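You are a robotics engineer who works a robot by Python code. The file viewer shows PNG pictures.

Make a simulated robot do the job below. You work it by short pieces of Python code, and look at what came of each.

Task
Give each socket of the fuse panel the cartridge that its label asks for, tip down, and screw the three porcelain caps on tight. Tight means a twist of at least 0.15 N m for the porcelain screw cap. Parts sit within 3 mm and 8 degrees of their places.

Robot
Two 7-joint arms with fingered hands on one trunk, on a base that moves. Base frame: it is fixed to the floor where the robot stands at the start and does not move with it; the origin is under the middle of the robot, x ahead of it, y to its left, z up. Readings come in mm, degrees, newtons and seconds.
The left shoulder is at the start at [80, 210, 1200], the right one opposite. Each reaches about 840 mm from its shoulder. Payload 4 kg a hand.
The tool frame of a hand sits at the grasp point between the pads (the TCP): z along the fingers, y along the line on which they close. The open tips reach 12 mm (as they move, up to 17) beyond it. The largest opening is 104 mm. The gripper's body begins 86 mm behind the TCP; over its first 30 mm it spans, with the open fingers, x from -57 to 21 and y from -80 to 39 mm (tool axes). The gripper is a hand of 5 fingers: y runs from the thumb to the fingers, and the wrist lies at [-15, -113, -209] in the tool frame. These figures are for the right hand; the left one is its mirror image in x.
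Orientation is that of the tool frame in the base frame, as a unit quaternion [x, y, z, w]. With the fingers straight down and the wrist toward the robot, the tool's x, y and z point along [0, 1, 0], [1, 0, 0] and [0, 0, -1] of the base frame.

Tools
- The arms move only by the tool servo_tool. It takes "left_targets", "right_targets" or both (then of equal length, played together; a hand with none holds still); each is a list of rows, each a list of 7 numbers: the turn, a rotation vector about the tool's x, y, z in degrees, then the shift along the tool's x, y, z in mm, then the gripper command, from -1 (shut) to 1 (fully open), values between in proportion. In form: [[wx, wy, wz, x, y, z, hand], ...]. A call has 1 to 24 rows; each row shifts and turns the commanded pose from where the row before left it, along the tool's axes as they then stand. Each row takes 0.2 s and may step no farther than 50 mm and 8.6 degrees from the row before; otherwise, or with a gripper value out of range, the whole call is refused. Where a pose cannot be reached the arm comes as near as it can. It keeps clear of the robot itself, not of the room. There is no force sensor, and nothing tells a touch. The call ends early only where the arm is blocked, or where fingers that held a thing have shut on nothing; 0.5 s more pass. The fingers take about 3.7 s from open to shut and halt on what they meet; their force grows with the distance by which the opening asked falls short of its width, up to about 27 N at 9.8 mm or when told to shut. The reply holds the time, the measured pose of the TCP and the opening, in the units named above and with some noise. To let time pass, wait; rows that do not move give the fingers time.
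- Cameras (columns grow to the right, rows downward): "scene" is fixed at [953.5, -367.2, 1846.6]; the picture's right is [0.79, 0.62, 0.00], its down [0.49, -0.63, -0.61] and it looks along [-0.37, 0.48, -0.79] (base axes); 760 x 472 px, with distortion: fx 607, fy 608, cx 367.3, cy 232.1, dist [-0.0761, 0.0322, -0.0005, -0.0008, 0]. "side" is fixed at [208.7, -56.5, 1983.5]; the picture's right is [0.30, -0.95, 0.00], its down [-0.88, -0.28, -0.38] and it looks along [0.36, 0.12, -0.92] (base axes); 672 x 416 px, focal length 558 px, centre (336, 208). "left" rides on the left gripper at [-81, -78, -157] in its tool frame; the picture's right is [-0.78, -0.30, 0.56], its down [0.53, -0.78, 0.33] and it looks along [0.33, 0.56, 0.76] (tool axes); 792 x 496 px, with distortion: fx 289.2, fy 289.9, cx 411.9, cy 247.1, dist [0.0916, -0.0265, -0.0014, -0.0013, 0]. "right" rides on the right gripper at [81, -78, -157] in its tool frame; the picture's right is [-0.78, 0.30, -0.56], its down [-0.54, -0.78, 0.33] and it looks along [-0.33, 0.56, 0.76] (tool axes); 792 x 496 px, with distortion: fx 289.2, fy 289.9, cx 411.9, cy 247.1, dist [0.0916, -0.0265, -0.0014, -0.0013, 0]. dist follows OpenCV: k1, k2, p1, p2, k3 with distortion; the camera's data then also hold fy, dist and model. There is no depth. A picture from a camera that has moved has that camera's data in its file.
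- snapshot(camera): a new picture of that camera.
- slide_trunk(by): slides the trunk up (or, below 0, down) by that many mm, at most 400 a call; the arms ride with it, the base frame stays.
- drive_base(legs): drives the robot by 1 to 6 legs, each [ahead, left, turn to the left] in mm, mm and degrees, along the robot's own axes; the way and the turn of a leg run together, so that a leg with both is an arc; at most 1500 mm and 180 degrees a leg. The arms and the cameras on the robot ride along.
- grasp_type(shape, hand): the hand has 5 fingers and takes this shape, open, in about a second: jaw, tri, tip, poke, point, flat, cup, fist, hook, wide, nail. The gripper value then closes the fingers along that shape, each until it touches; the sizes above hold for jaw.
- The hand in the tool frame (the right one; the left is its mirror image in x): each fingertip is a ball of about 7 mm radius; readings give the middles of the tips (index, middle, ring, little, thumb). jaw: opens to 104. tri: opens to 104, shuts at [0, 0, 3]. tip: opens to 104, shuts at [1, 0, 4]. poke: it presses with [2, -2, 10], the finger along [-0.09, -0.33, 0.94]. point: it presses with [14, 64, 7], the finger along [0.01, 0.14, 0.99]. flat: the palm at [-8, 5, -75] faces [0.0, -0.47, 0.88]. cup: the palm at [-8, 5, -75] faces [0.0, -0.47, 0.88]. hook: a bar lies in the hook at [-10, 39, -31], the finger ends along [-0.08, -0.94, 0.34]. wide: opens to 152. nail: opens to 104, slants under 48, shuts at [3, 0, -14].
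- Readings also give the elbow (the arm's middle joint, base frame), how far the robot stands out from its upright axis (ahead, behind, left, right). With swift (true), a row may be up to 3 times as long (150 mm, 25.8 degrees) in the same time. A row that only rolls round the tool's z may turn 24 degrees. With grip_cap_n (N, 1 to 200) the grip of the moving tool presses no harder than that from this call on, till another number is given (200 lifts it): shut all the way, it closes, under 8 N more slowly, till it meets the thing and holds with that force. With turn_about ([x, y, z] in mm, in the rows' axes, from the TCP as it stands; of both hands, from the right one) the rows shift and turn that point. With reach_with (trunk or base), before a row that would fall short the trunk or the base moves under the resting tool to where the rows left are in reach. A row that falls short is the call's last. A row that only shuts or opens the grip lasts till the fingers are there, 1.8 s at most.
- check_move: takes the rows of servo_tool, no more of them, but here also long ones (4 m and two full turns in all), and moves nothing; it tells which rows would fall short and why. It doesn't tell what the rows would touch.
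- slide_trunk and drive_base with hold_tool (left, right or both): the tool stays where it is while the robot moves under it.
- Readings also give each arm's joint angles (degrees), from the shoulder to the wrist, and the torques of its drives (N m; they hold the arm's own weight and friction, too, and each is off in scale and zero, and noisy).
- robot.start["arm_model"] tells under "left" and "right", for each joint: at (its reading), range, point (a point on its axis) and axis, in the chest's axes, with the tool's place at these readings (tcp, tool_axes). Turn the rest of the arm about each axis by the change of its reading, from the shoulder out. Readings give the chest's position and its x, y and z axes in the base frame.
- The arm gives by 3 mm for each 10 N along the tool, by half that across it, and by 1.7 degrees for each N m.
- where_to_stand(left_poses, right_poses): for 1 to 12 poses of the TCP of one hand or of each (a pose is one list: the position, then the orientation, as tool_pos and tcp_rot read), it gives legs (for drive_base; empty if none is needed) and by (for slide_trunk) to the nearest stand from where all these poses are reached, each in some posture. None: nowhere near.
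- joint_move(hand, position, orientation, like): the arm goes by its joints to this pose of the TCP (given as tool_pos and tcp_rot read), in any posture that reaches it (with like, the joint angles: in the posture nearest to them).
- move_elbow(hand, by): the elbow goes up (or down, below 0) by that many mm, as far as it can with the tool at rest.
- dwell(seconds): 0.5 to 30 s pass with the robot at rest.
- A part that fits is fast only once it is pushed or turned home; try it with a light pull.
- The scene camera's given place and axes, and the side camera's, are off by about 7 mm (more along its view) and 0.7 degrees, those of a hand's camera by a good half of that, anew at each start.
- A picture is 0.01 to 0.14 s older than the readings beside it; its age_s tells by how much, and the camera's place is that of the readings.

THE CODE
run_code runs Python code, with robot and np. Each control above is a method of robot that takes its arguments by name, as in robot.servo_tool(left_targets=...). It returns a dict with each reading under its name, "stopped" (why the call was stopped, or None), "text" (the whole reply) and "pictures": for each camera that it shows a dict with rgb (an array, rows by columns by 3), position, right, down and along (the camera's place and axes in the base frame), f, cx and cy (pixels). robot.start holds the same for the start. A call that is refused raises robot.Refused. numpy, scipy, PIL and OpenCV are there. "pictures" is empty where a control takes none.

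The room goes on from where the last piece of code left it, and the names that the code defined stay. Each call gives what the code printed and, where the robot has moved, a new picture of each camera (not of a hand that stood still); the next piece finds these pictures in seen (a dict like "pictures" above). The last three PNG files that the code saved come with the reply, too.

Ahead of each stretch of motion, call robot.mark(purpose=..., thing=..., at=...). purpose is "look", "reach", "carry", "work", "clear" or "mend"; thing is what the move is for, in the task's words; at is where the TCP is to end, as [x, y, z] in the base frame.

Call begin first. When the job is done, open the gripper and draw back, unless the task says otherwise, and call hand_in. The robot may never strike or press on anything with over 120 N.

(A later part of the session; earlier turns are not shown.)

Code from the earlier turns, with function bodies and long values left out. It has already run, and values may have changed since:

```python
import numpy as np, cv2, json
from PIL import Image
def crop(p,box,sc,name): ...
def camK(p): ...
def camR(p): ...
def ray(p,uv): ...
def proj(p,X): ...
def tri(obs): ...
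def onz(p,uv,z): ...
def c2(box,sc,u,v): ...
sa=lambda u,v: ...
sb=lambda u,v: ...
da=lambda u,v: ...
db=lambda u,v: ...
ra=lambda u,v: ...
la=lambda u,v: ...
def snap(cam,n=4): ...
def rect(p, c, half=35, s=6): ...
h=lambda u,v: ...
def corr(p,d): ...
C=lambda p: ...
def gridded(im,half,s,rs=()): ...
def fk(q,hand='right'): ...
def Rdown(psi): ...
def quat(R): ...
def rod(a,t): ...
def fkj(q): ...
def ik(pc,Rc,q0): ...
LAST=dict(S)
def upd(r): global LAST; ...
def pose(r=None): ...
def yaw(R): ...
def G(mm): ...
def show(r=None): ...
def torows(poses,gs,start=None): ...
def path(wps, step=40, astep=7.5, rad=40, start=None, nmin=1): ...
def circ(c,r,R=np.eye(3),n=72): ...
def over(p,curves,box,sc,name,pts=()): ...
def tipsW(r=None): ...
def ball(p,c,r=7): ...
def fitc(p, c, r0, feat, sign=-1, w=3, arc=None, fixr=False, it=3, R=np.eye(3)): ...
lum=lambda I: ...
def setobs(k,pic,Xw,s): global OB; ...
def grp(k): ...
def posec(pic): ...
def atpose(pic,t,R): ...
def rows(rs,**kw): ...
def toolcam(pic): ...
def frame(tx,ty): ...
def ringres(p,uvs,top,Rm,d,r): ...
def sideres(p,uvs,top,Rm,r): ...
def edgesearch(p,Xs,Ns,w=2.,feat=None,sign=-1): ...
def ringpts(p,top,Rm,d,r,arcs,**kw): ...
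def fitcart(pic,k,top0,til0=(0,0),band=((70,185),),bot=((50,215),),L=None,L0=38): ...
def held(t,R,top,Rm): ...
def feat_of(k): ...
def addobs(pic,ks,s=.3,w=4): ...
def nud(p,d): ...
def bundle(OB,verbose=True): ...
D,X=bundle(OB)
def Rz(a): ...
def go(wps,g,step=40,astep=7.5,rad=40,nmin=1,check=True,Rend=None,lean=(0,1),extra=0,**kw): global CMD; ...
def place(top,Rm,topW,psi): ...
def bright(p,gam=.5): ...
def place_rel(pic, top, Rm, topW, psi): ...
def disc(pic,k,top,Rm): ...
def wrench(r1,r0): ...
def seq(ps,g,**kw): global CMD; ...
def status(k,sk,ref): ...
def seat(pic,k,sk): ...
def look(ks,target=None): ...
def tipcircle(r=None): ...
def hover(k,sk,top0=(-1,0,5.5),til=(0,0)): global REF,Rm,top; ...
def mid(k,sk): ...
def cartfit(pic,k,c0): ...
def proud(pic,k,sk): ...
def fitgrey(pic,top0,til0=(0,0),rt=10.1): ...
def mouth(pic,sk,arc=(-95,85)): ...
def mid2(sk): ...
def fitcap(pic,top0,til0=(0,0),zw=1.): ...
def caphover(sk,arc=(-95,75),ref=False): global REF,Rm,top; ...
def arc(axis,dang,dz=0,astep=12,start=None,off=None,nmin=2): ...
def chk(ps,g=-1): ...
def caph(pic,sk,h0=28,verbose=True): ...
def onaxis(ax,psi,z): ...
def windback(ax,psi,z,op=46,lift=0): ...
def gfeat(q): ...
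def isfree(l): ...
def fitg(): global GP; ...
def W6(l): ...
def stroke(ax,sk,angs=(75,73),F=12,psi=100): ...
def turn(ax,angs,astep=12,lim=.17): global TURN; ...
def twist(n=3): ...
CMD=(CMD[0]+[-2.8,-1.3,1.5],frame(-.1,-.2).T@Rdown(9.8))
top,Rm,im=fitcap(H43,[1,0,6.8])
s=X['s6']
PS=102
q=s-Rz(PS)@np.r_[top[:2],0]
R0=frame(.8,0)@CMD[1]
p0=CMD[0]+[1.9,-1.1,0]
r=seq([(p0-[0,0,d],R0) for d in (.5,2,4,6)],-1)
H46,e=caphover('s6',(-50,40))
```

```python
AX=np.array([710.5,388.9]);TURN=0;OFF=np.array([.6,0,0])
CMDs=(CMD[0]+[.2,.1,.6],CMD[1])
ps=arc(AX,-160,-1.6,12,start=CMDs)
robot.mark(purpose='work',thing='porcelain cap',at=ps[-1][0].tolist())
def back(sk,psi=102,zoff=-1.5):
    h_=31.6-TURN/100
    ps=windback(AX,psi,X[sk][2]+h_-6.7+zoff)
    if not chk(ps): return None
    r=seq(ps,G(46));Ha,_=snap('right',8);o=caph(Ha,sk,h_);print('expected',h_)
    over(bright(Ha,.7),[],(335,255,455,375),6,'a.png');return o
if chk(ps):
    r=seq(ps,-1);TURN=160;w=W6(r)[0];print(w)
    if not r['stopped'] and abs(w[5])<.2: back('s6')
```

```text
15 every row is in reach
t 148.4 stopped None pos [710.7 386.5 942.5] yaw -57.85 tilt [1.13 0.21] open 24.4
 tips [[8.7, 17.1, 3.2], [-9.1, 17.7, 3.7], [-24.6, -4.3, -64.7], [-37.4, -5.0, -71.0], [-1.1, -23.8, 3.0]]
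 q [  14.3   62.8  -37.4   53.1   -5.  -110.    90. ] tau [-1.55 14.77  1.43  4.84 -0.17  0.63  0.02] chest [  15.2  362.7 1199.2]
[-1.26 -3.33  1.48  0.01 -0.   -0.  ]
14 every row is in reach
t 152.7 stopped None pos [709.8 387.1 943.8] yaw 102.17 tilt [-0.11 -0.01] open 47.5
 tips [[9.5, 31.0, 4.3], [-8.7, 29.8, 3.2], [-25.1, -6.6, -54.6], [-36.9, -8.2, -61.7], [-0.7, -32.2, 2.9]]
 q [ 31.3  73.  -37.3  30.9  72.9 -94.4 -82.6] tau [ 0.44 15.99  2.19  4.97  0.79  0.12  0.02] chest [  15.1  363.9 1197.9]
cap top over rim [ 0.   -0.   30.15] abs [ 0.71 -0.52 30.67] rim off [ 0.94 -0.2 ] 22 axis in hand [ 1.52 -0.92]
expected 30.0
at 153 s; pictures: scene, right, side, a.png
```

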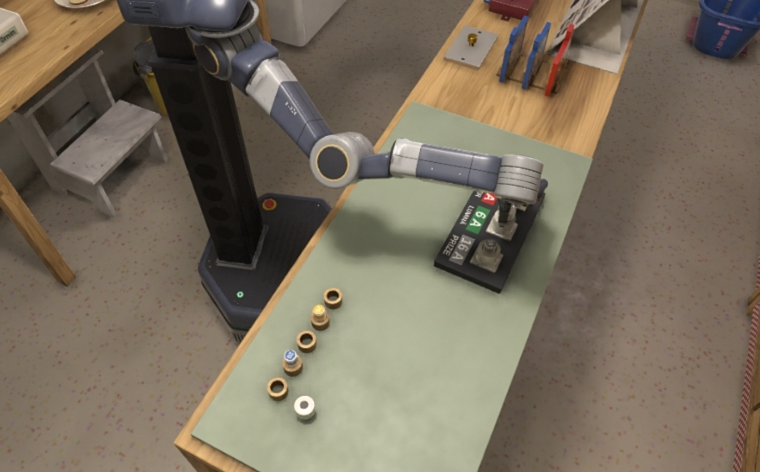

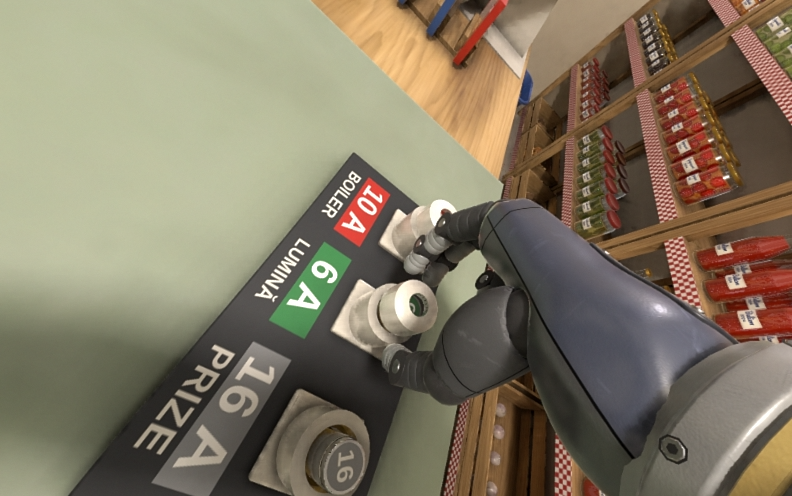

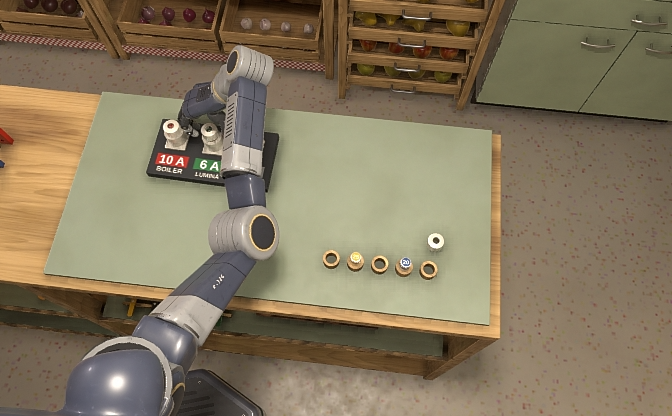

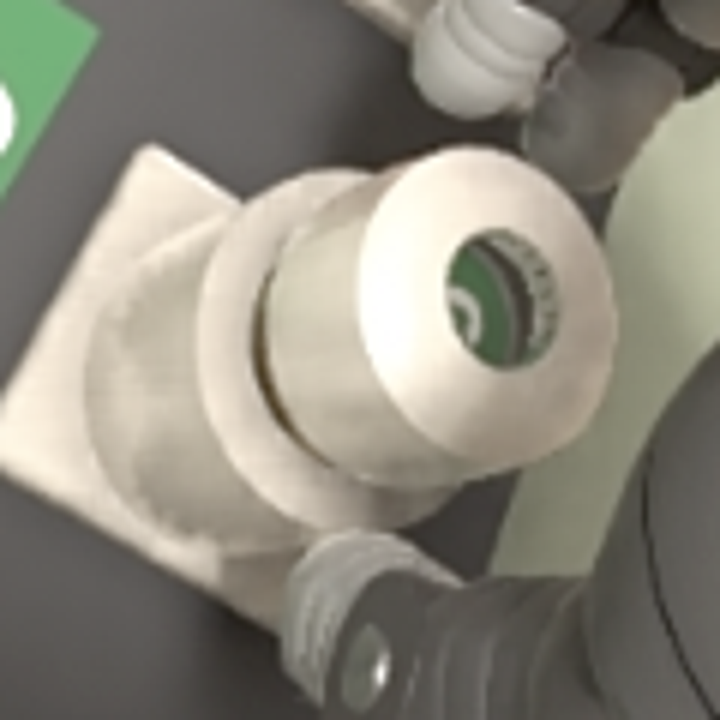

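```python
def rundown(sk,n,ang,psi):
    global AX
    for i in range(n):
        robot.mark(purpose='work',thing='porcelain cap',at=CMD[0].tolist())
        r=seq([CMD],-1,grip_cap_n=11);w1=W6(r)[0]
        res=turn(AX,[ang],astep=13,lim=.22);w2=W6(LAST)[0]
        if res is not False: print('stop',res);return
        AX=AX+.12*(w1[:2]+w2[:2]);print('AX',AX,w1)
        o=back(sk,psi)
        if o is None or abs(o[2]-(31.6-TURN/100))>1.0: print('height off');return
rundown('s6',4,160,102)
```

```text
t 154.4 stopped None pos [710.2 387.3 943.4] yaw 102.17 tilt [-0.11 -0.01] open 27.6
 tips [[8.2, 20.9, 3.9], [-8.2, 20.4, 4.5], [-25.0, -7.0, -60.0], [-36.2, -8.1, -67.2], [0.2, -20.7, 3.0]]
 q [ 31.3  73.  -37.3  30.9  72.9 -94.4 -82.6] tau [ 0.   16.09  2.49  5.06  0.82 -0.03 -0.02] chest [  15.4  364.1 1197.8]
14 every row is in reach
t 157.6 stopped None pos [708.3 387.6 942.2] yaw -58.20 tilt [-0.08 -0.14] open 27.2
 tips [[8.2, 20.9, 3.9], [-8.9, 20.0, 3.6], [-25.4, -4.0, -65.7], [-36.9, -5.6, -70.2], [-1.0, -20.4, 2.7]]
 q [  14.    63.5  -37.7   52.    -4.1 -110.7   90. ] tau [-0.8  16.72  1.41  5.11 -0.78  0.53  0.12] chest [  15.1  364.1 1200.5]
TURN 320 wrench [-1.78 -2.11 -1.49  0.02  0.    0.08]
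AX [710.35 388.67] [ 0.56  0.22 -0.5   0.01  0.01 -0.02]
14 every row is in reach
t 161.9 stopped None pos [709.  386.  941.5] yaw 102.17 tilt [-0.16  0.44] open 45.8
 tips [[8.3, 30.4, 4.4], [-8.2, 30.0, 3.8], [-24.7, -7.3, -55.2], [-37.4, -8.7, -61.5], [0.5, -31.0, 3.5]]
 q [ 31.9  72.9 -38.7  30.9  74.6 -93.9 -82.8] tau [-0.25 16.58  2.19  4.55  0.93 -0.03 -0.05] chest [  15.3  363.6 1200.4]
cap top over rim [-0.07  0.05 28.5 ] abs [ 0.31 -0.22 27.36] rim off [-0.12 -0.97] 22 axis in hand [ 1.69 -0.43]
expected 28.400000000000002
t 163.6 stopped None pos [709.8 387.3 941. ] yaw 102.17 tilt [-0.15  0.33] open 27.4
 tips [[9.2, 21.2, 4.3], [-8.4, 19.9, 3.9], [-25.0, -7.2, -61.8], [-36.0, -6.9, -66.1], [-0.2, -20.7, 3.4]]
 q [ 31.8  72.9 -38.7  30.8  74.6 -93.9 -82.8] tau [ 0.53 17.11  2.52  5.27  0.66  0.17 -0.08] chest [  15.4  363.9 1200.4]
14 every row is in reach
t 166.8 stopped None pos [709.8 387.8 939.9] yaw -58.06 tilt [0.11 0.03] open 26.1
 tips [[9.9, 19.0, 4.2], [-8.4, 19.9, 3.9], [-25.0, -4.7, -65.9], [-37.5, -6.1, -69.2], [-1.7, -21.1, 3.1]]
 q [  14.4   63.5  -38.4   51.9   -3.4 -110.3   90.3] tau [ 0.55 16.83  1.7   4.91 -1.32  0.14  0.13] chest [  15.1  364.5 1200.7]
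TURN 480 wrench [-1.6   0.51 -2.49  0.02  0.    0.12]
AX [710.07 388.86] [-0.77  1.05 -1.54  0.04  0.01 -0.05]
14 every row is in reach
t 170.9 stopped None pos [708.4 386.6 940.4] yaw 101.93 tilt [-0.15  0.33] open 46.2
 tips [[9.3, 29.6, 3.5], [-8.9, 30.0, 3.8], [-24.8, -6.6, -55.8], [-36.7, -7.7, -61.8], [0.1, -30.9, 2.8]]
 q [ 32.1  72.7 -39.6  31.4  75.1 -93.5 -82.4] tau [ 0.2  15.92  2.26  4.75  0.72  0.14  0.  ] chest [  15.4  363.6 1200.7]
cap top over rim [ 0.02 -0.01 27.22] abs [-0.39  0.28 29.17] rim off [0.46 1.5 ] 22 axis in hand [ 1.89 -1.84]
expected 26.8
t 172.4 stopped None pos [708.8 387.1 940.7] yaw 101.82 tilt [-0.14  0.22] open 26.5
 tips [[8.6, 20.7, 3.8], [-9.1, 20.7, 4.5], [-25.1, -7.4, -60.4], [-35.5, -8.7, -66.6], [0.8, -21.7, 2.6]]
 q [ 32.1  72.7 -39.6  31.5  75.1 -93.4 -82.2] tau [ 0.17 16.65  2.26  4.54  0.72 -0.04 -0.07] chest [  15.4  363.8 1200.7]
14 every row is in reach
t 175.7 stopped None pos [708. 388. 938.] yaw -57.95 tilt [-0.21  0.3 ] open 26.8
 tips [[8.8, 20.1, 3.1], [-9.5, 20.7, 4.0], [-25.0, -4.7, -66.1], [-37.0, -6.0, -71.6], [0.8, -21.7, 2.6]]
 q [  15.3   64.2  -40.8   52.    -0.6 -110.4   91.2] tau [ 0.08 15.85  1.57  4.98 -0.9   0.08 -0.06] chest [  15.7  363.4 1198.2]
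TURN 640 wrench [-0.44 -0.04 -1.42  0.01  0.01 -0.08]
AX [710.05 388.95] [ 0.24  0.77 -0.5   0.02 -0.   -0.07]
14 every row is in reach
t 179.8 stopped None pos [709.  386.9 938.7] yaw 101.93 tilt [-0.25  0.2 ] open 45.5
 tips [[9.2, 29.6, 3.6], [-8.7, 29.9, 4.1], [-25.3, -6.9, -56.0], [-36.2, -7.7, -61.1], [-1.4, -31.0, 3.0]]
 q [ 32.   73.1 -40.3  30.5  75.9 -93.3 -82.8] tau [-0.51 16.94  2.63  4.64  0.88  0.12 -0.08] chest [  16.3  363.9 1198.9]
cap top over rim [-0.04  0.03 25.5 ] abs [ 0.74 -0.52 27.21] rim off [1.52 0.5 ] 22 axis in hand [ 1.47 -0.96]
expected 25.200000000000003
t 181.5 stopped None pos [707.6 387.7 940.5] yaw 101.93 tilt [-0.24  0.09] open 27.1
 tips [[9.0, 20.3, 4.7], [-8.6, 20.6, 4.4], [-25.4, -7.1, -60.7], [-36.0, -7.9, -67.3], [-0.1, -22.1, 3.0]]
 q [ 32.1  73.  -40.3  30.9  75.8 -93.3 -82.6] tau [ 0.89 17.19  2.54  4.39  0.44  0.1  -0.09] chest [  16.2  364.2 1198.9]
14 every row is in reach
t 184.7 stopped None pos [709.2 388.  937.2] yaw -58.20 tilt [-0.17  0.19] open 26.8
 tips [[9.5, 18.8, 4.4], [-8.6, 20.6, 4.4], [-23.9, -4.7, -65.2], [-36.4, -6.0, -69.9], [0.7, -23.5, 2.6]]
 q [  15.4   64.2  -41.6   51.6   -0.1 -110.1   91.8] tau [-1.06 16.16  2.37  4.8  -0.78 -0.1  -0.01] chest [  16.   363.2 1199.3]
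TURN 800 wrench [ 0.68 -1.04 -2.28  0.02 -0.01  0.05]
AX [710.03 389.06] [-0.84  1.97 -1.02  0.03 -0.   -0.05]
14 every row is in reach
t 188.7 stopped None pos [708.4 386.1 937.6] yaw 101.93 tilt [-0.37  0.19] open 46.5
 tips [[8.8, 28.7, 3.3], [-8.8, 31.2, 4.3], [-24.8, -6.1, -54.9], [-35.6, -8.4, -62.4], [-0.2, -30.8, 2.4]]
 q [ 32.4  73.  -41.9  30.7  77.3 -92.8 -82.6] tau [ 0.02 16.48  2.63  4.83  0.8   0.    0.01] chest [  16.   363.1 1199.1]
cap top over rim [-0.05  0.04 23.78] abs [-0.29  0.21 24.3 ] rim off [-0.01  0.49] 22 axis in hand [ 1.42 -1.41]
expected 23.6
at 189 s; pictures: scene, right, side, a.png
```

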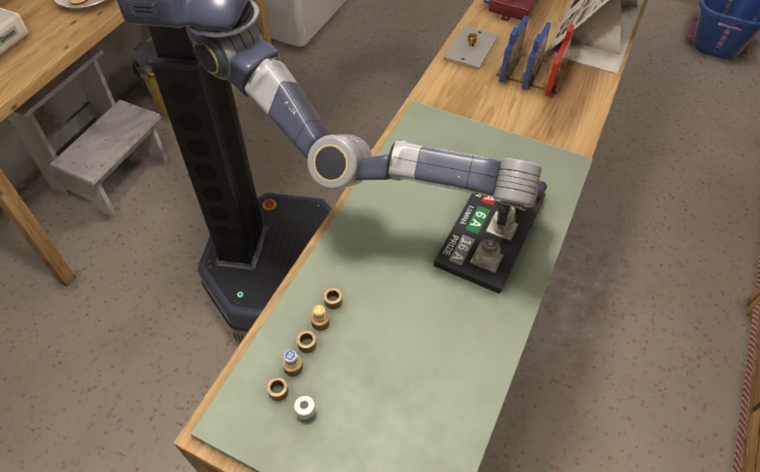

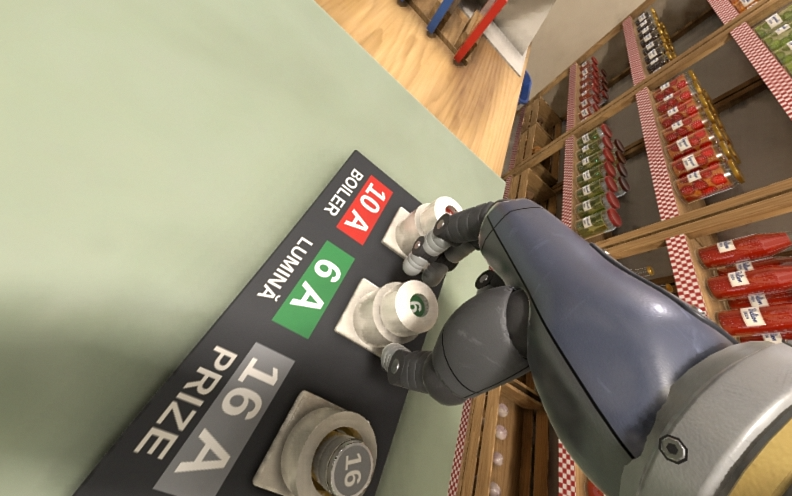

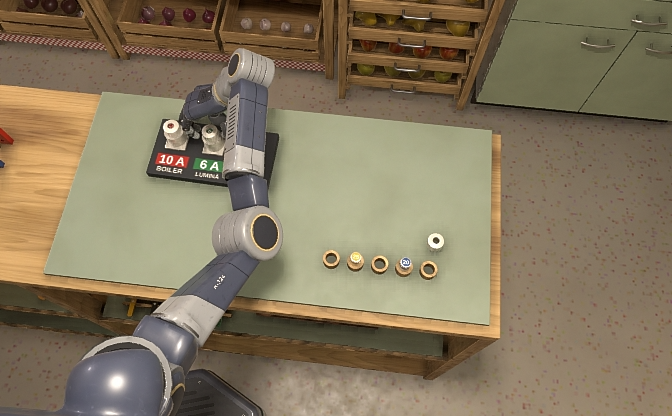

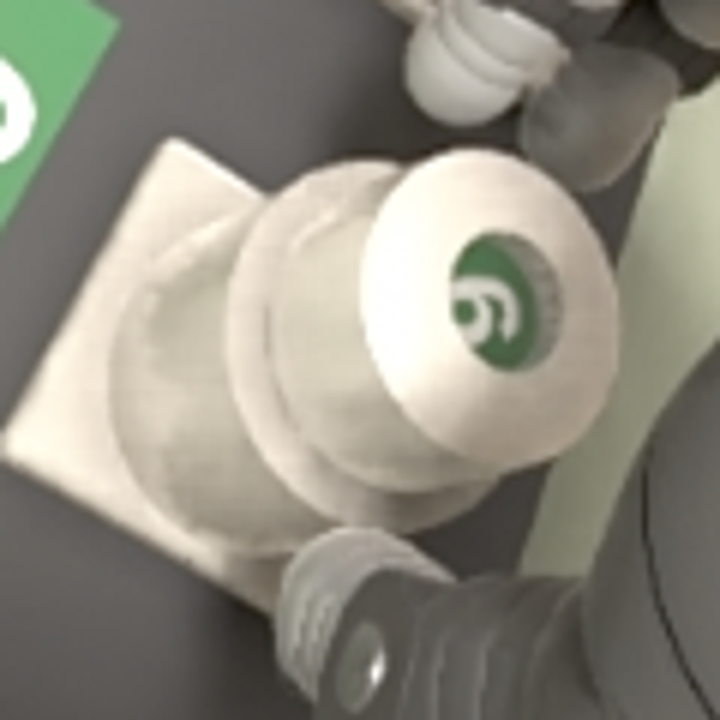

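```python
robot.mark(purpose='work',thing='porcelain cap',at=CMD[0].tolist())
r=seq([CMD],-1,grip_cap_n=14)
res=turn(AX,[135,25],lim=.33);print(res)
m=twist(3)
H47,_=snap('right',8);_=over(bright(H47,.7),[],(335,255,455,375),6,'a.png')
```

```text
t 190.4 stopped None pos [709.3 387.5 938.1] yaw 101.93 tilt [-0.35  0.08] open 26.4
 tips [[8.6, 20.1, 4.9], [-8.8, 19.2, 3.5], [-25.3, -7.0, -59.7], [-35.7, -8.5, -66.1], [-0.4, -22.1, 2.6]]
 q [ 32.4  73.  -41.9  30.8  77.3 -92.7 -82.4] tau [ 1.44 16.44  2.17  3.9   0.36  0.11 -0.09] chest [  15.8  363.3 1199.1]
13 every row is in reach
t 193.6 stopped None pos [708.7 388.  936.4] yaw -32.87 tilt [0.05 0.16] open 25.6
 tips [[9.0, 19.2, 4.3], [-7.1, 20.9, 4.4], [-24.5, -3.4, -66.2], [-37.1, -5.7, -70.2], [-2.9, -21.9, 2.0]]
 q [  25.5   59.1  -48.5   67.7    5.4 -101.2   73. ] tau [ 0.94 14.64  2.66  4.4  -0.92 -0.54 -0.07] chest [  16.5  364.  1198.8]
TURN 935 wrench [ 2.58  2.09 -1.88  0.   -0.01  0.09]
4 every row is in reach
t 195.0 stopped None pos [709.2 388.1 936.8] yaw -57.48 tilt [0.33 0.1 ] open 25.0
 tips [[9.8, 17.7, 3.8], [-9.3, 20.3, 4.0], [-24.5, -3.4, -66.2], [-37.1, -5.7, -70.2], [-3.2, -21.1, 1.9]]
 q [  16.2   64.1  -43.    52.8    0.9 -109.9   92.2] tau [ 0.84 13.53  1.97  4.03 -0.55 -1.34  0.05] chest [  16.9  364.4 1198.9]
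TURN 960 wrench [ 4.29  1.94  0.08 -0.01  0.    0.31]
False
Mz [0.31 0.32 0.33 0.33] mean [ 4.44  1.84 -0.39  0.    0.    0.32] tips [[9.0, 17.3, 4.3], [-9.3, 20.3, 4.0], [-1.6, -20.6, 2.3]]
at 196 s; pictures: scene, right, side, a.png
```

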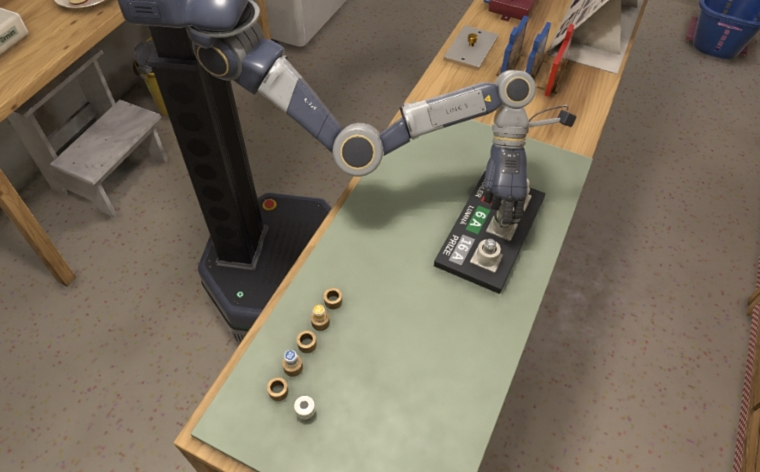

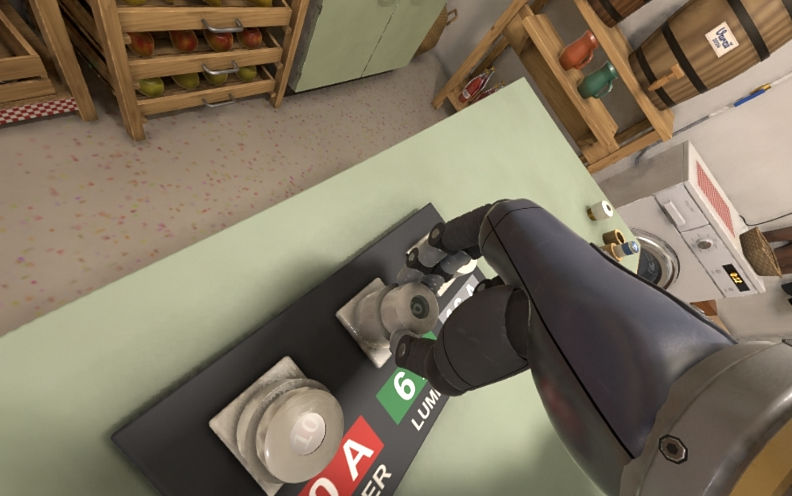

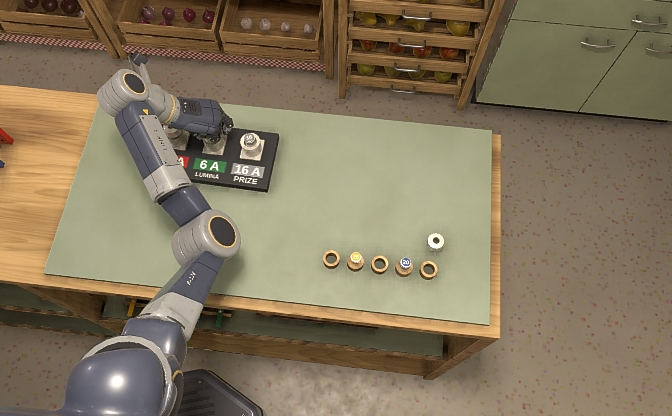

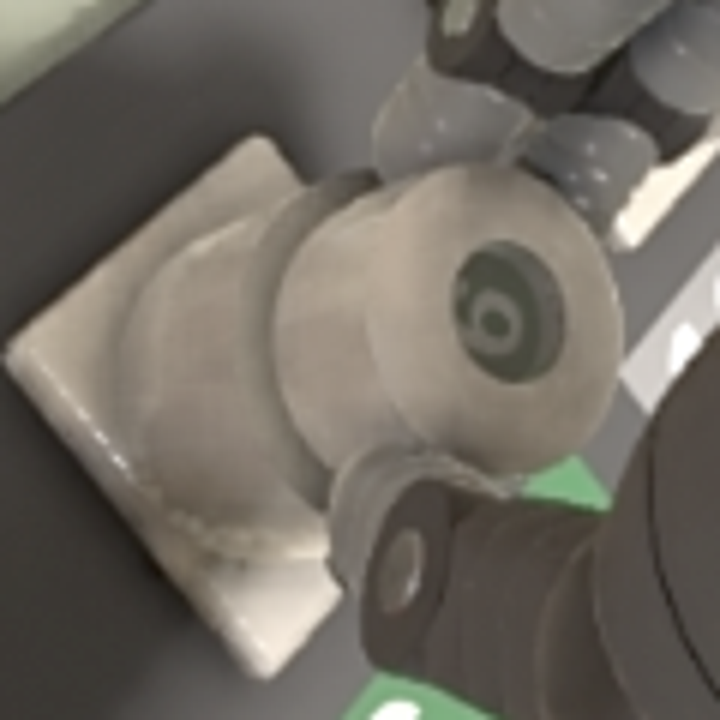

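```python
p0=CMD[0]
robot.mark(purpose='clear',thing='porcelain cap',at=[p0[0],p0[1],980])
r=seq([CMD],G(48));print(W6(r)[0])
H48,_=snap('right',8)
print('cmd offset',pose()[0]-CMD[0],posec(H48)[0]-CMD[0])
CMD=(CMD[0]+[-1.5,-1.5,2.8],CMD[1]);p0=CMD[0]
c=X['wR'];robot.mark(purpose='reach',thing='porcelain cap',at=(c-[0,0,7]).tolist())
r=go([[p0[0],p0[1],992,-50],[c[0],c[1]+5,975,-42],[c[0],c[1],914,-42]],G(48),step=45,rad=35)
if r: H49,t,o=look(['wR'])
```

```text
t 198.4 stopped None pos [708.7 387.9 936.7] yaw -57.95 tilt [-0.14  0.08] open 48.4
 tips [[8.8, 30.9, 4.0], [-9.2, 31.3, 4.0], [-25.4, -7.7, -53.9], [-36.2, -8.3, -62.1], [0.4, -32.2, 3.2]]
 q [  15.9   64.4  -42.8   51.8    1.1 -109.8   92.2] tau [-0.34 15.65  1.89  4.76 -0.75 -0.03 -0.07] chest [  14.8  363.6 1198.8]
[ 0.22 -0.43 -1.2   0.01  0.   -0.05]
cmd offset [-1.01 -1.67  4.53] [-0.71 -2.57  4.32]
17 check: every row is in reach
t 202.9 stopped None pos [ 636.5 -138.5  911.7] yaw -42.20 tilt [0.12 0.3 ] open 48.4
 tips [[8.8, 30.9, 4.0], [-9.5, 32.6, 3.9], [-25.4, -7.7, -53.9], [-36.2, -8.3, -62.1], [0.4, -32.2, 3.2]]
 q [ 88.8  50.7 -38.2  70.9  18.6 -76.7  19.8] tau [ 0.27 14.11  2.69  5.26 -0.33  0.65 -0.02] chest [  15.7  361.1 1198.3]
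cmd [ 634.13 -136.44  914.  ] cam [ 636.32 -138.07  912.92] yaw -42.14
wR [ 633.64 -135.18  891.58] d [-0.49  1.26] r 7.42 e 0.01 n 72 rel [ -2.68   2.89 -21.34]
at 203 s; pictures: scene, right, side
```

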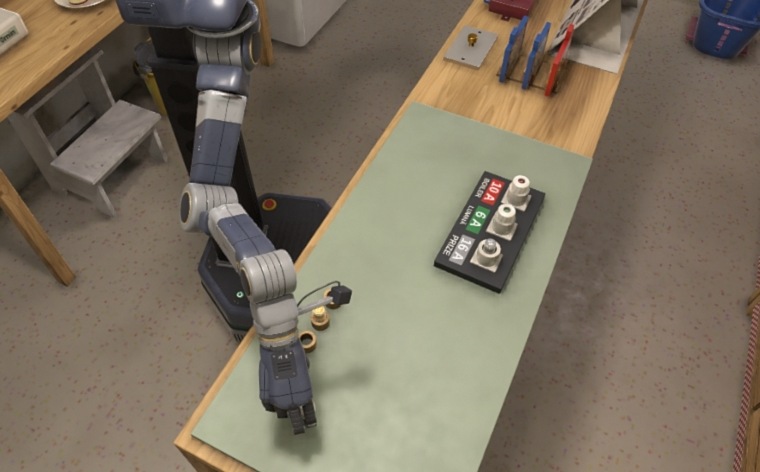

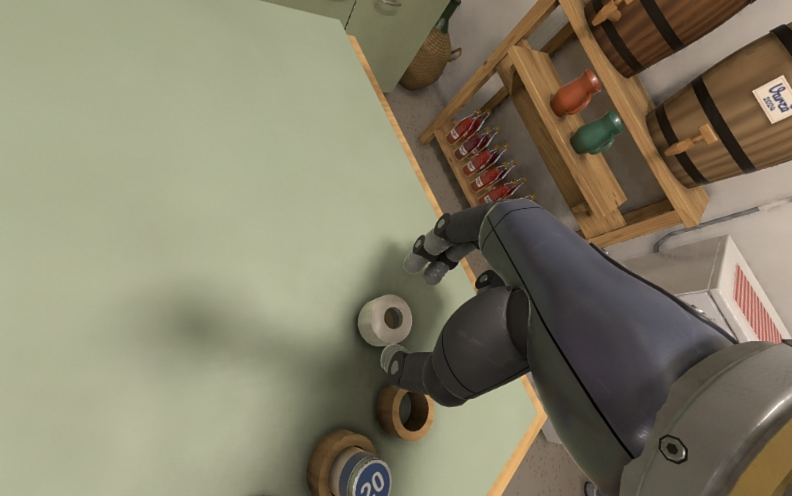

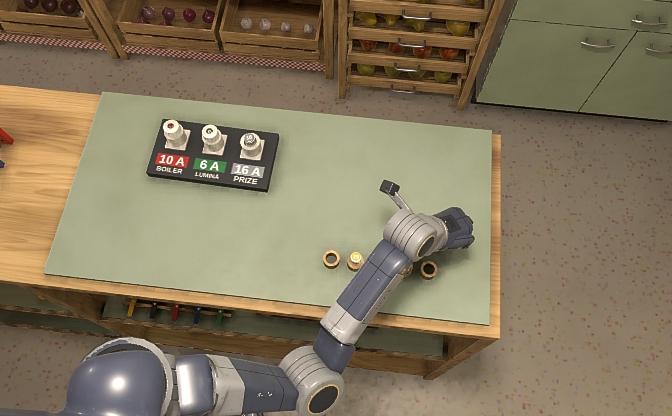

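```python
CMD=(np.array([636.2,-138.4,912.5]),frame(.1,.25).T@Rdown(-42.15))
r=go([[633.8,-136.0,903,-42],[633.8,-136.0,884.8,-42]],G(47),step=16,rad=4,check=False)
r=seq([CMD],-1,grip_cap_n=10)
H50,_=snap('right',10);print(CMD[0],posec(H50)[0],tipcircle())
top,Rm,im=fitcap(H50,[0,0,6.8]);Image.fromarray(im).save('a.png')
```

```text
t 204.2 stopped None pos [ 633.1 -135.1  885.8] yaw -41.69 tilt [-0.51  0.02] open 47.8
 tips [[8.8, 30.9, 4.0], [-8.7, 30.6, 4.2], [-25.4, -7.7, -53.9], [-36.2, -8.3, -62.1], [-0.3, -31.4, 3.2]]
 q [ 89.   47.6 -38.9  70.4  17.  -73.7  19.2] tau [-0.39 12.95  2.05  5.52 -0.3   0.76  0.01] chest [  15.8  361.2 1198.3]
t 205.9 stopped None pos [ 632.9 -134.9  885.8] yaw -41.59 tilt [-0.36 -0.04] open 26.6
 tips [[9.1, 17.7, 3.4], [-7.9, 18.6, 4.3], [-25.1, -6.7, -59.9], [-36.1, -6.5, -66.9], [0.6, -22.6, 3.4]]
 q [ 89.   47.5 -38.9  70.5  16.9 -73.7  19.3] tau [ 0.26 13.06  2.33  5.27 -0.23  0.66 -0.06] chest [  15.8  361.2 1198.3]
[ 633.8 -136.   884.8] [ 634.02 -135.48  886.82] [-0.43 -1.34 21.29]
cap top [-1.06 -1.44  5.56] tilt [-0.61 -0.54] res 0.14 45 33 14 end [ -0.73  -1.15 -25.44]
at 206 s; pictures: scene, right, side, a.png
```

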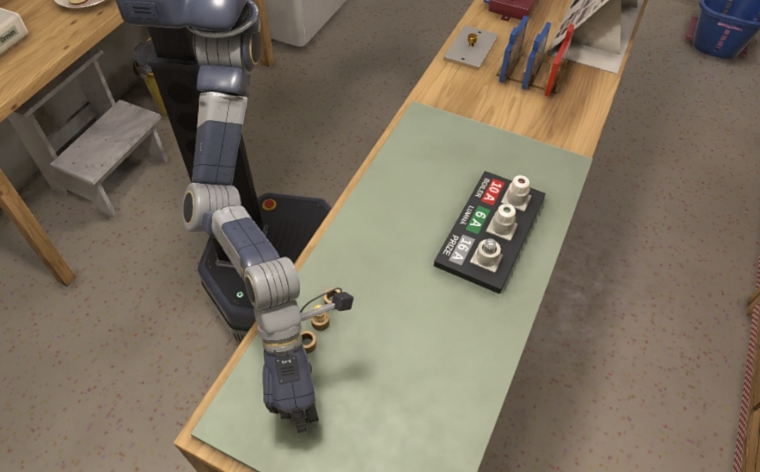

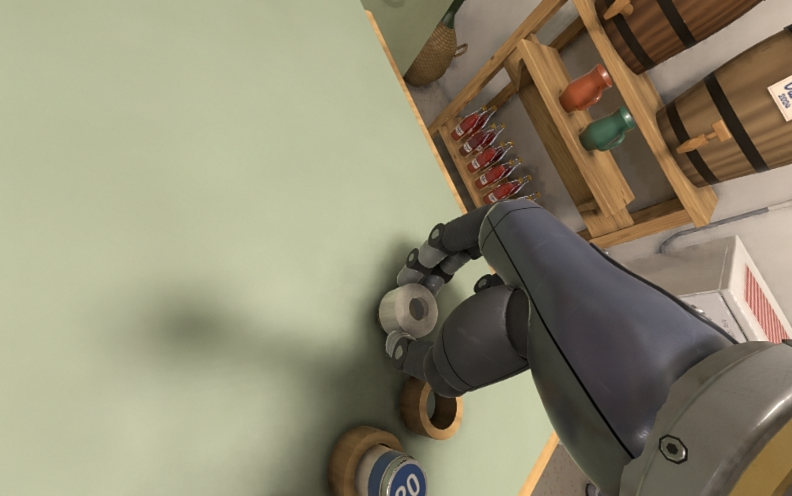

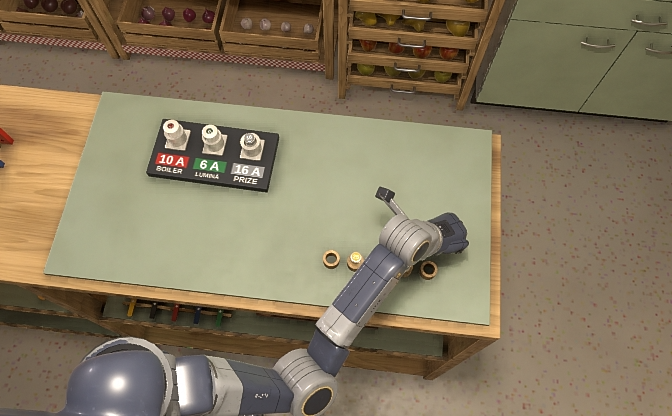

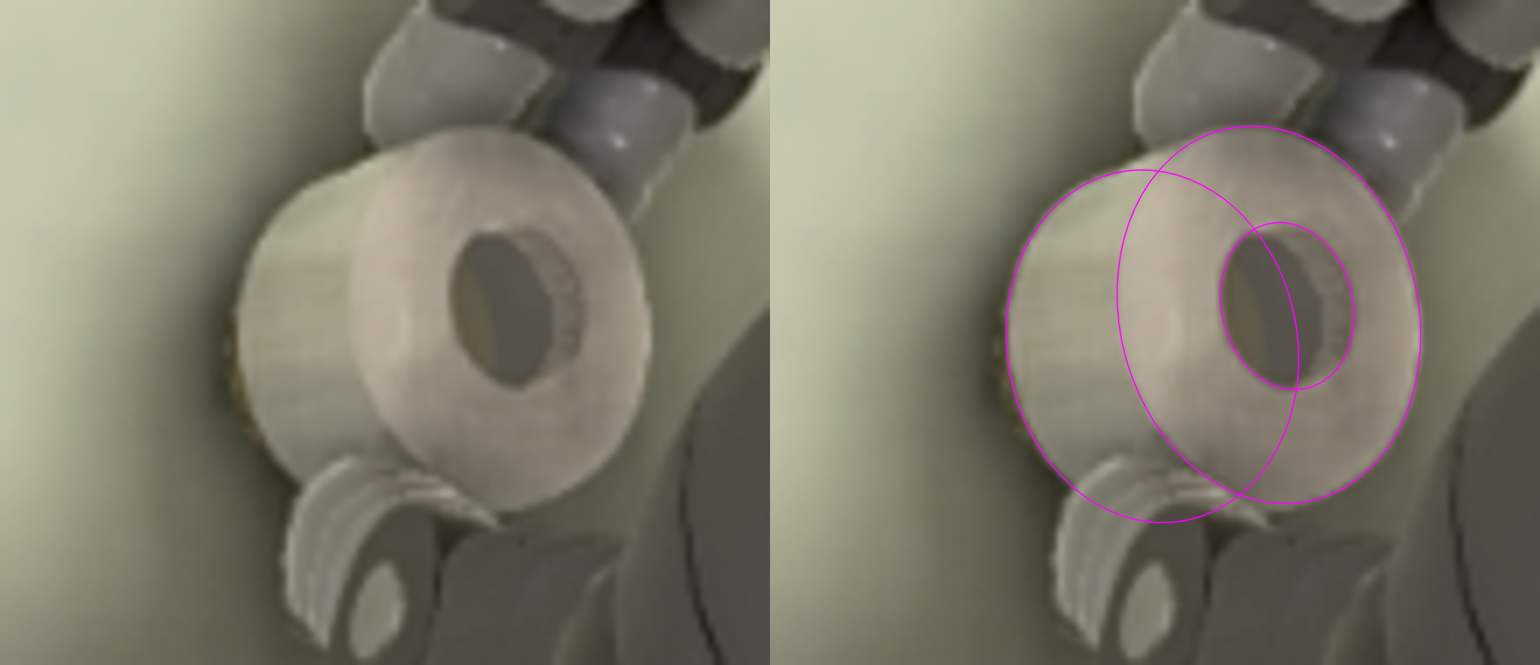

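```python
CMD=(CMD[0]+[-.3,.5,1.2],frame(-.3,0).T@Rdown(-41.7))
s=X['s16'];p0=CMD[0];PS=96
robot.mark(purpose='carry',thing='porcelain cap',at=(s+[0,0,25]).tolist())
q=s-Rz(PS)@np.r_[top[:2],0]
r=go([[p0[0]+3,p0[1]+3,980,-28],[q[0],q[1]-3,1000,PS-4],[q[0],q[1],970,PS]],-1,step=40,astep=8,rad=35,extra=2)
if r: H51,e=caphover('s16',ref=True)
```

```text
23 check: every row is in reach
t 210.7 stopped None pos [719.8 306.7 969.4] yaw 95.62 tilt [ 0.01 -0.11] open 24.7
 tips [[9.1, 17.7, 3.4], [-8.9, 19.1, 4.4], [-25.7, -4.6, -66.5], [-36.8, -5.4, -69.9], [0.6, -22.6, 3.4]]
 q [ 41.9  74.8 -41.3  35.   77.7 -97.  -80.3] tau [ 0.08 16.39  2.54  4.82  0.85  0.11  0.02] chest [  16.9  363.9 1197.6]
cmd [720.98 304.63 970.  ] cam [718.6  305.29 969.21] force [0. 0. 0.]
cap top [-1.12 -1.63  4.9 ] tilt [-0.61  0.24] res 0.06 45 28 14 end [ -0.79  -1.76 -26.09]
mouth (array([721.47, 302.76, 918.37]), np.float64(13.8), np.float64(0.012016233211117111), 43) [-1.05 -0.96  0.  ]
cap end rel [-1.1   1.83 24.74] axis [-0.08 -0.45]
at 211 s; pictures: scene, right, side, a.png
```

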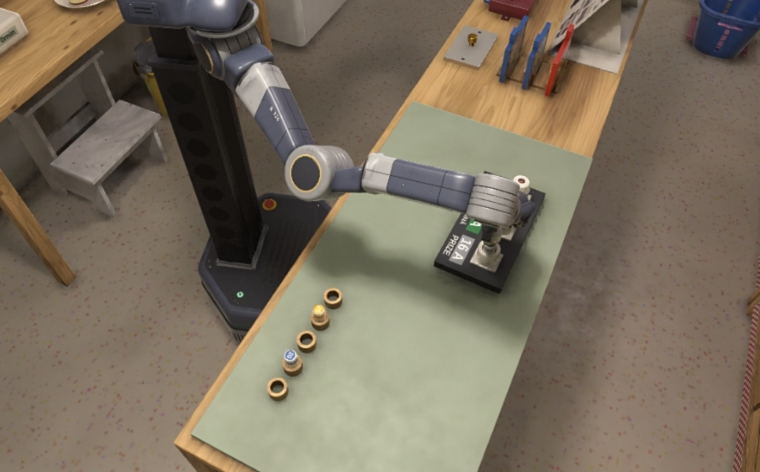

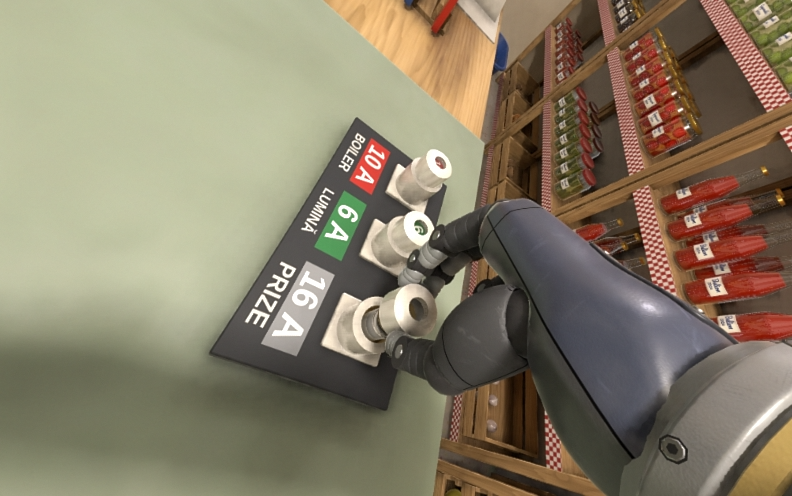

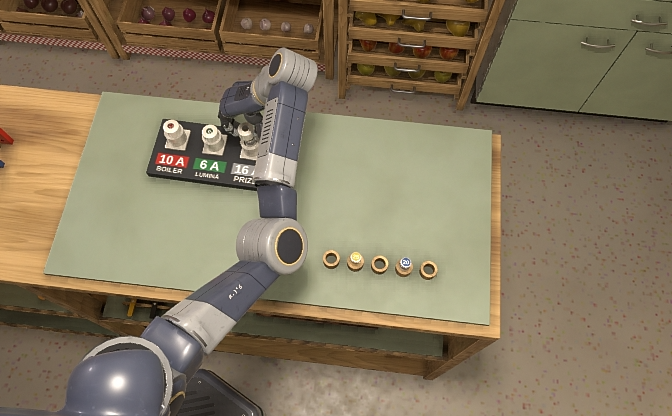

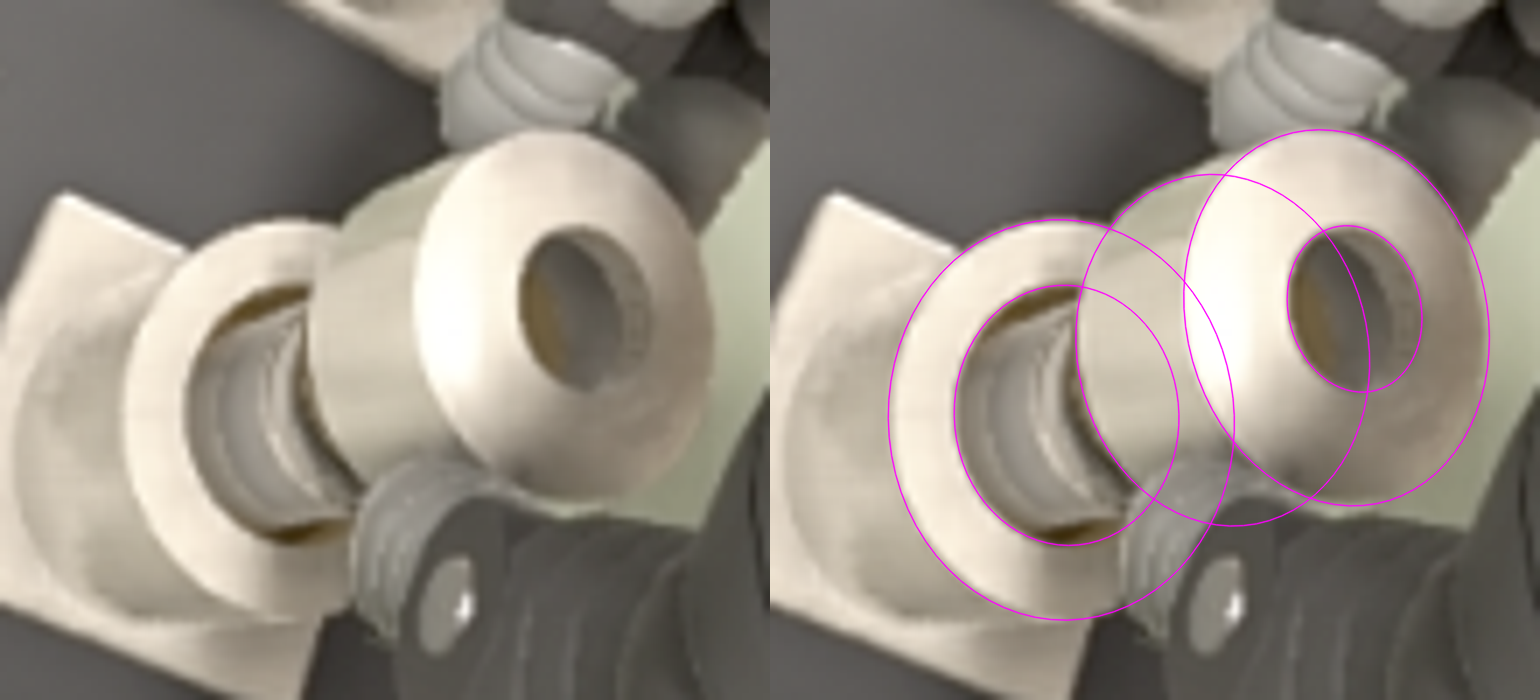

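```python
R0=CMD[1];p0=CMD[0]+[1.2,-1.2,0]
r=seq([(p0-[0,0,d],R0) for d in (1,3.5,7,11,16,20)],-1)
H52,e=caphover('s16',(-60,50));print(W6(LAST)[0])
```

```text
t 212.4 stopped None pos [722.2 306.1 950. ] yaw 95.62 tilt [ 0.01 -0.11] open 25.2
 tips [[9.1, 17.7, 3.4], [-8.9, 19.1, 4.4], [-25.7, -4.6, -66.5], [-36.8, -5.4, -69.9], [0.6, -22.6, 3.4]]
 q [ 41.8  73.3 -41.4  33.6  76.9 -95.5 -82.4] tau [-0.47 17.19  3.13  4.54  0.83  0.09 -0.09] chest [  17.3  363.8 1197.5]
cmd [722.18 303.43 950.  ] cam [720.78 303.31 949.9 ] force [-0.07  0.18 -0.43]
cap top [-0.61 -2.09  4.9 ] tilt [ 0.41 -0.49] res 0.08 42 33 14 end [ -0.83  -1.83 -26.1 ]
mouth (array([722.06, 303.2 , 918.37]), np.float64(13.8), np.float64(0.021634248814341284), 27) [-0.46 -0.53  0.  ]
cap end rel [ 0.63 -0.56  5.44] axis [0.41 0.49]
[-0.25  0.19 -1.43  0.04 -0.01 -0.09]
at 213 s; pictures: scene, right, side, a.png
```

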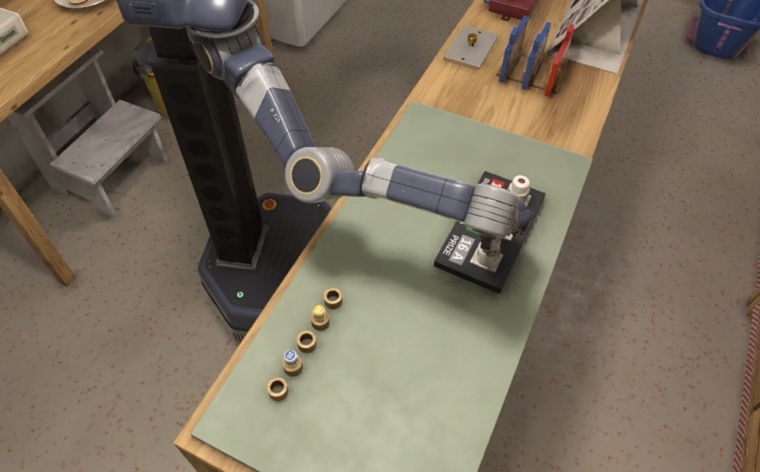

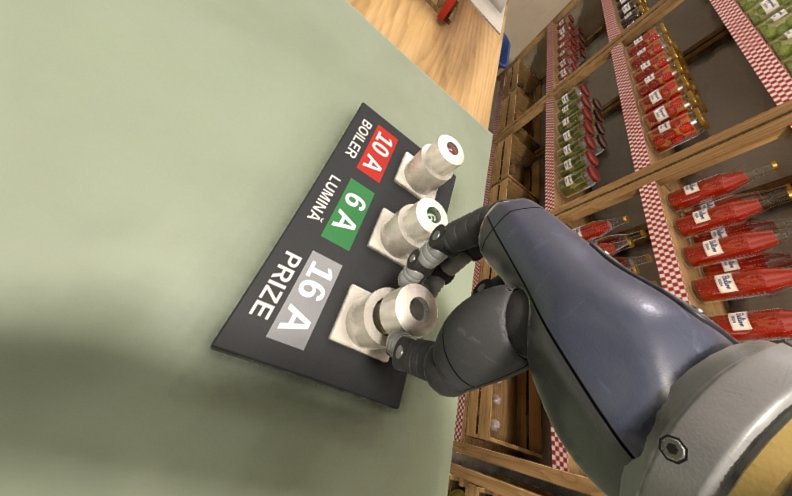

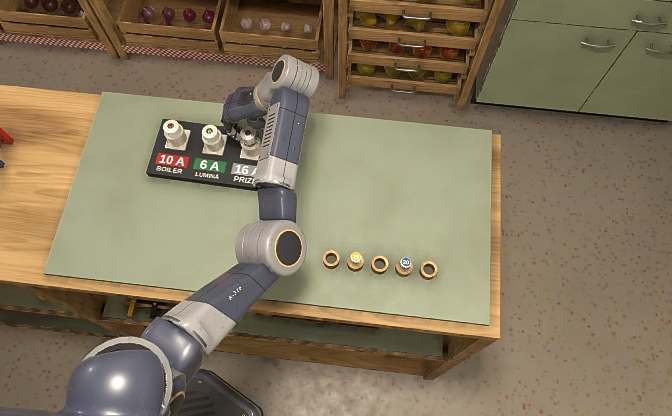

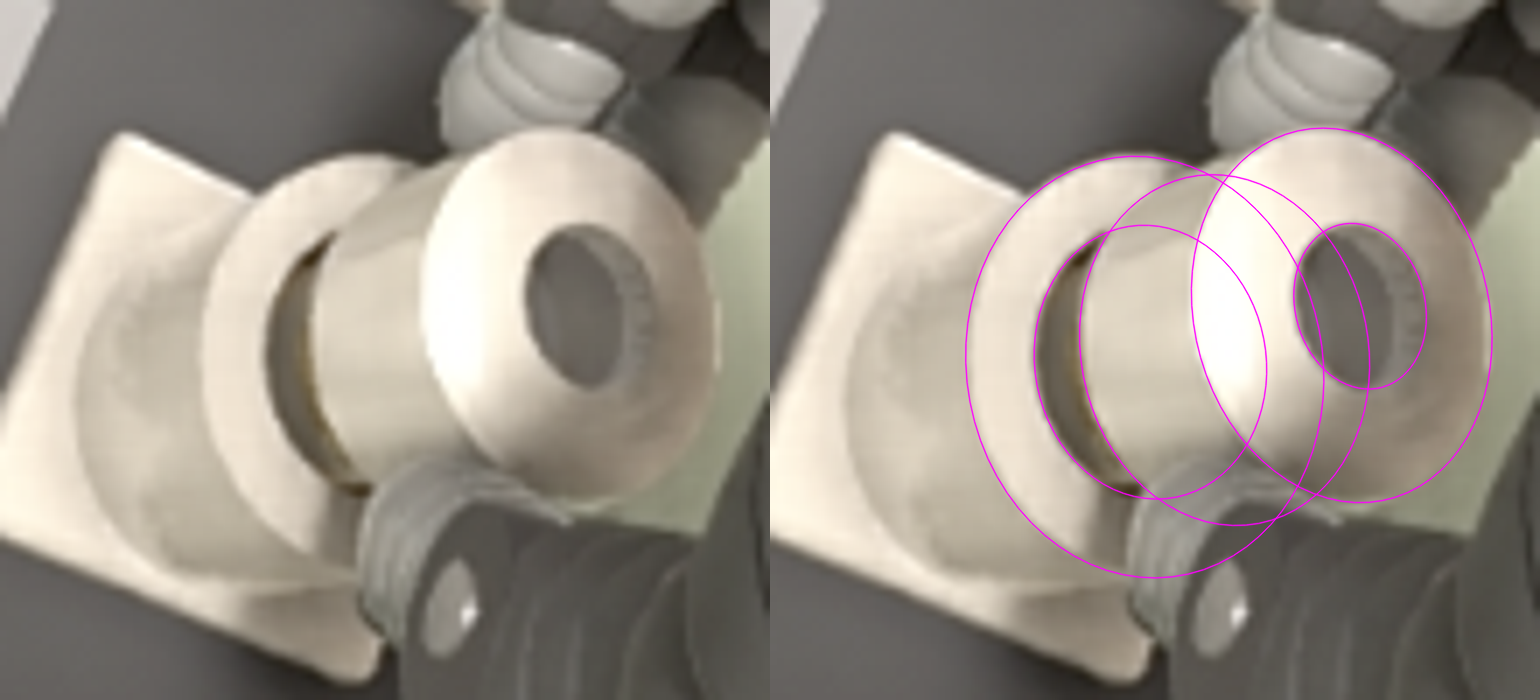

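```python
R0=CMD[1];p0=CMD[0]+[-.3,.7,0]
r=seq([(p0-[0,0,d],R0) for d in (1.5,4,6,7.7)],-1)
H53,e=caphover('s16',(-50,40));w=W6(LAST)[0];print(w);o=caph(H53,'s16',31)
```

```text
t 213.7 stopped None pos [720.8 305.4 945.2] yaw 95.62 tilt [0.11 0.01] open 25.4
 tips [[7.5, 18.2, 3.7], [-9.2, 17.9, 4.4], [-25.7, -4.6, -66.5], [-36.8, -5.4, -69.9], [0.6, -22.6, 3.4]]
 q [ 41.9  73.1 -43.3  32.9  78.5 -94.2 -83.1] tau [-0.17 15.26  1.87  3.86  0.57  0.09 -0.08] chest [  15.6  363.6 1200.4]
cmd [721.88 304.13 942.3 ] cam [720.72 304.91 944.47] force [ 0.06 -0.26  3.27]
cap top [-0.89 -1.96  5.07] tilt [-0.31 -0.01] res 0.07 40 32 14 end [ -0.72  -1.95 -25.93]
mouth (array([722.21, 303.63, 918.37]), np.float64(13.8), np.float64(0.0951650820579042), 23) [-0.32 -0.09  0.  ]
cap end rel [0.56 0.74 0.18] axis [-0.05 -0.27]
[-0.03 -0.1   2.26  0.02 -0.01 -0.04]
cap top over rim [ 0.03 -0.03 31.74] abs [-0.14  0.13 31.9 ] rim off [-0.08  0.24] 22 axis in hand [-1.11 -1.63]
at 214 s; pictures: scene, right, side, a.png
```

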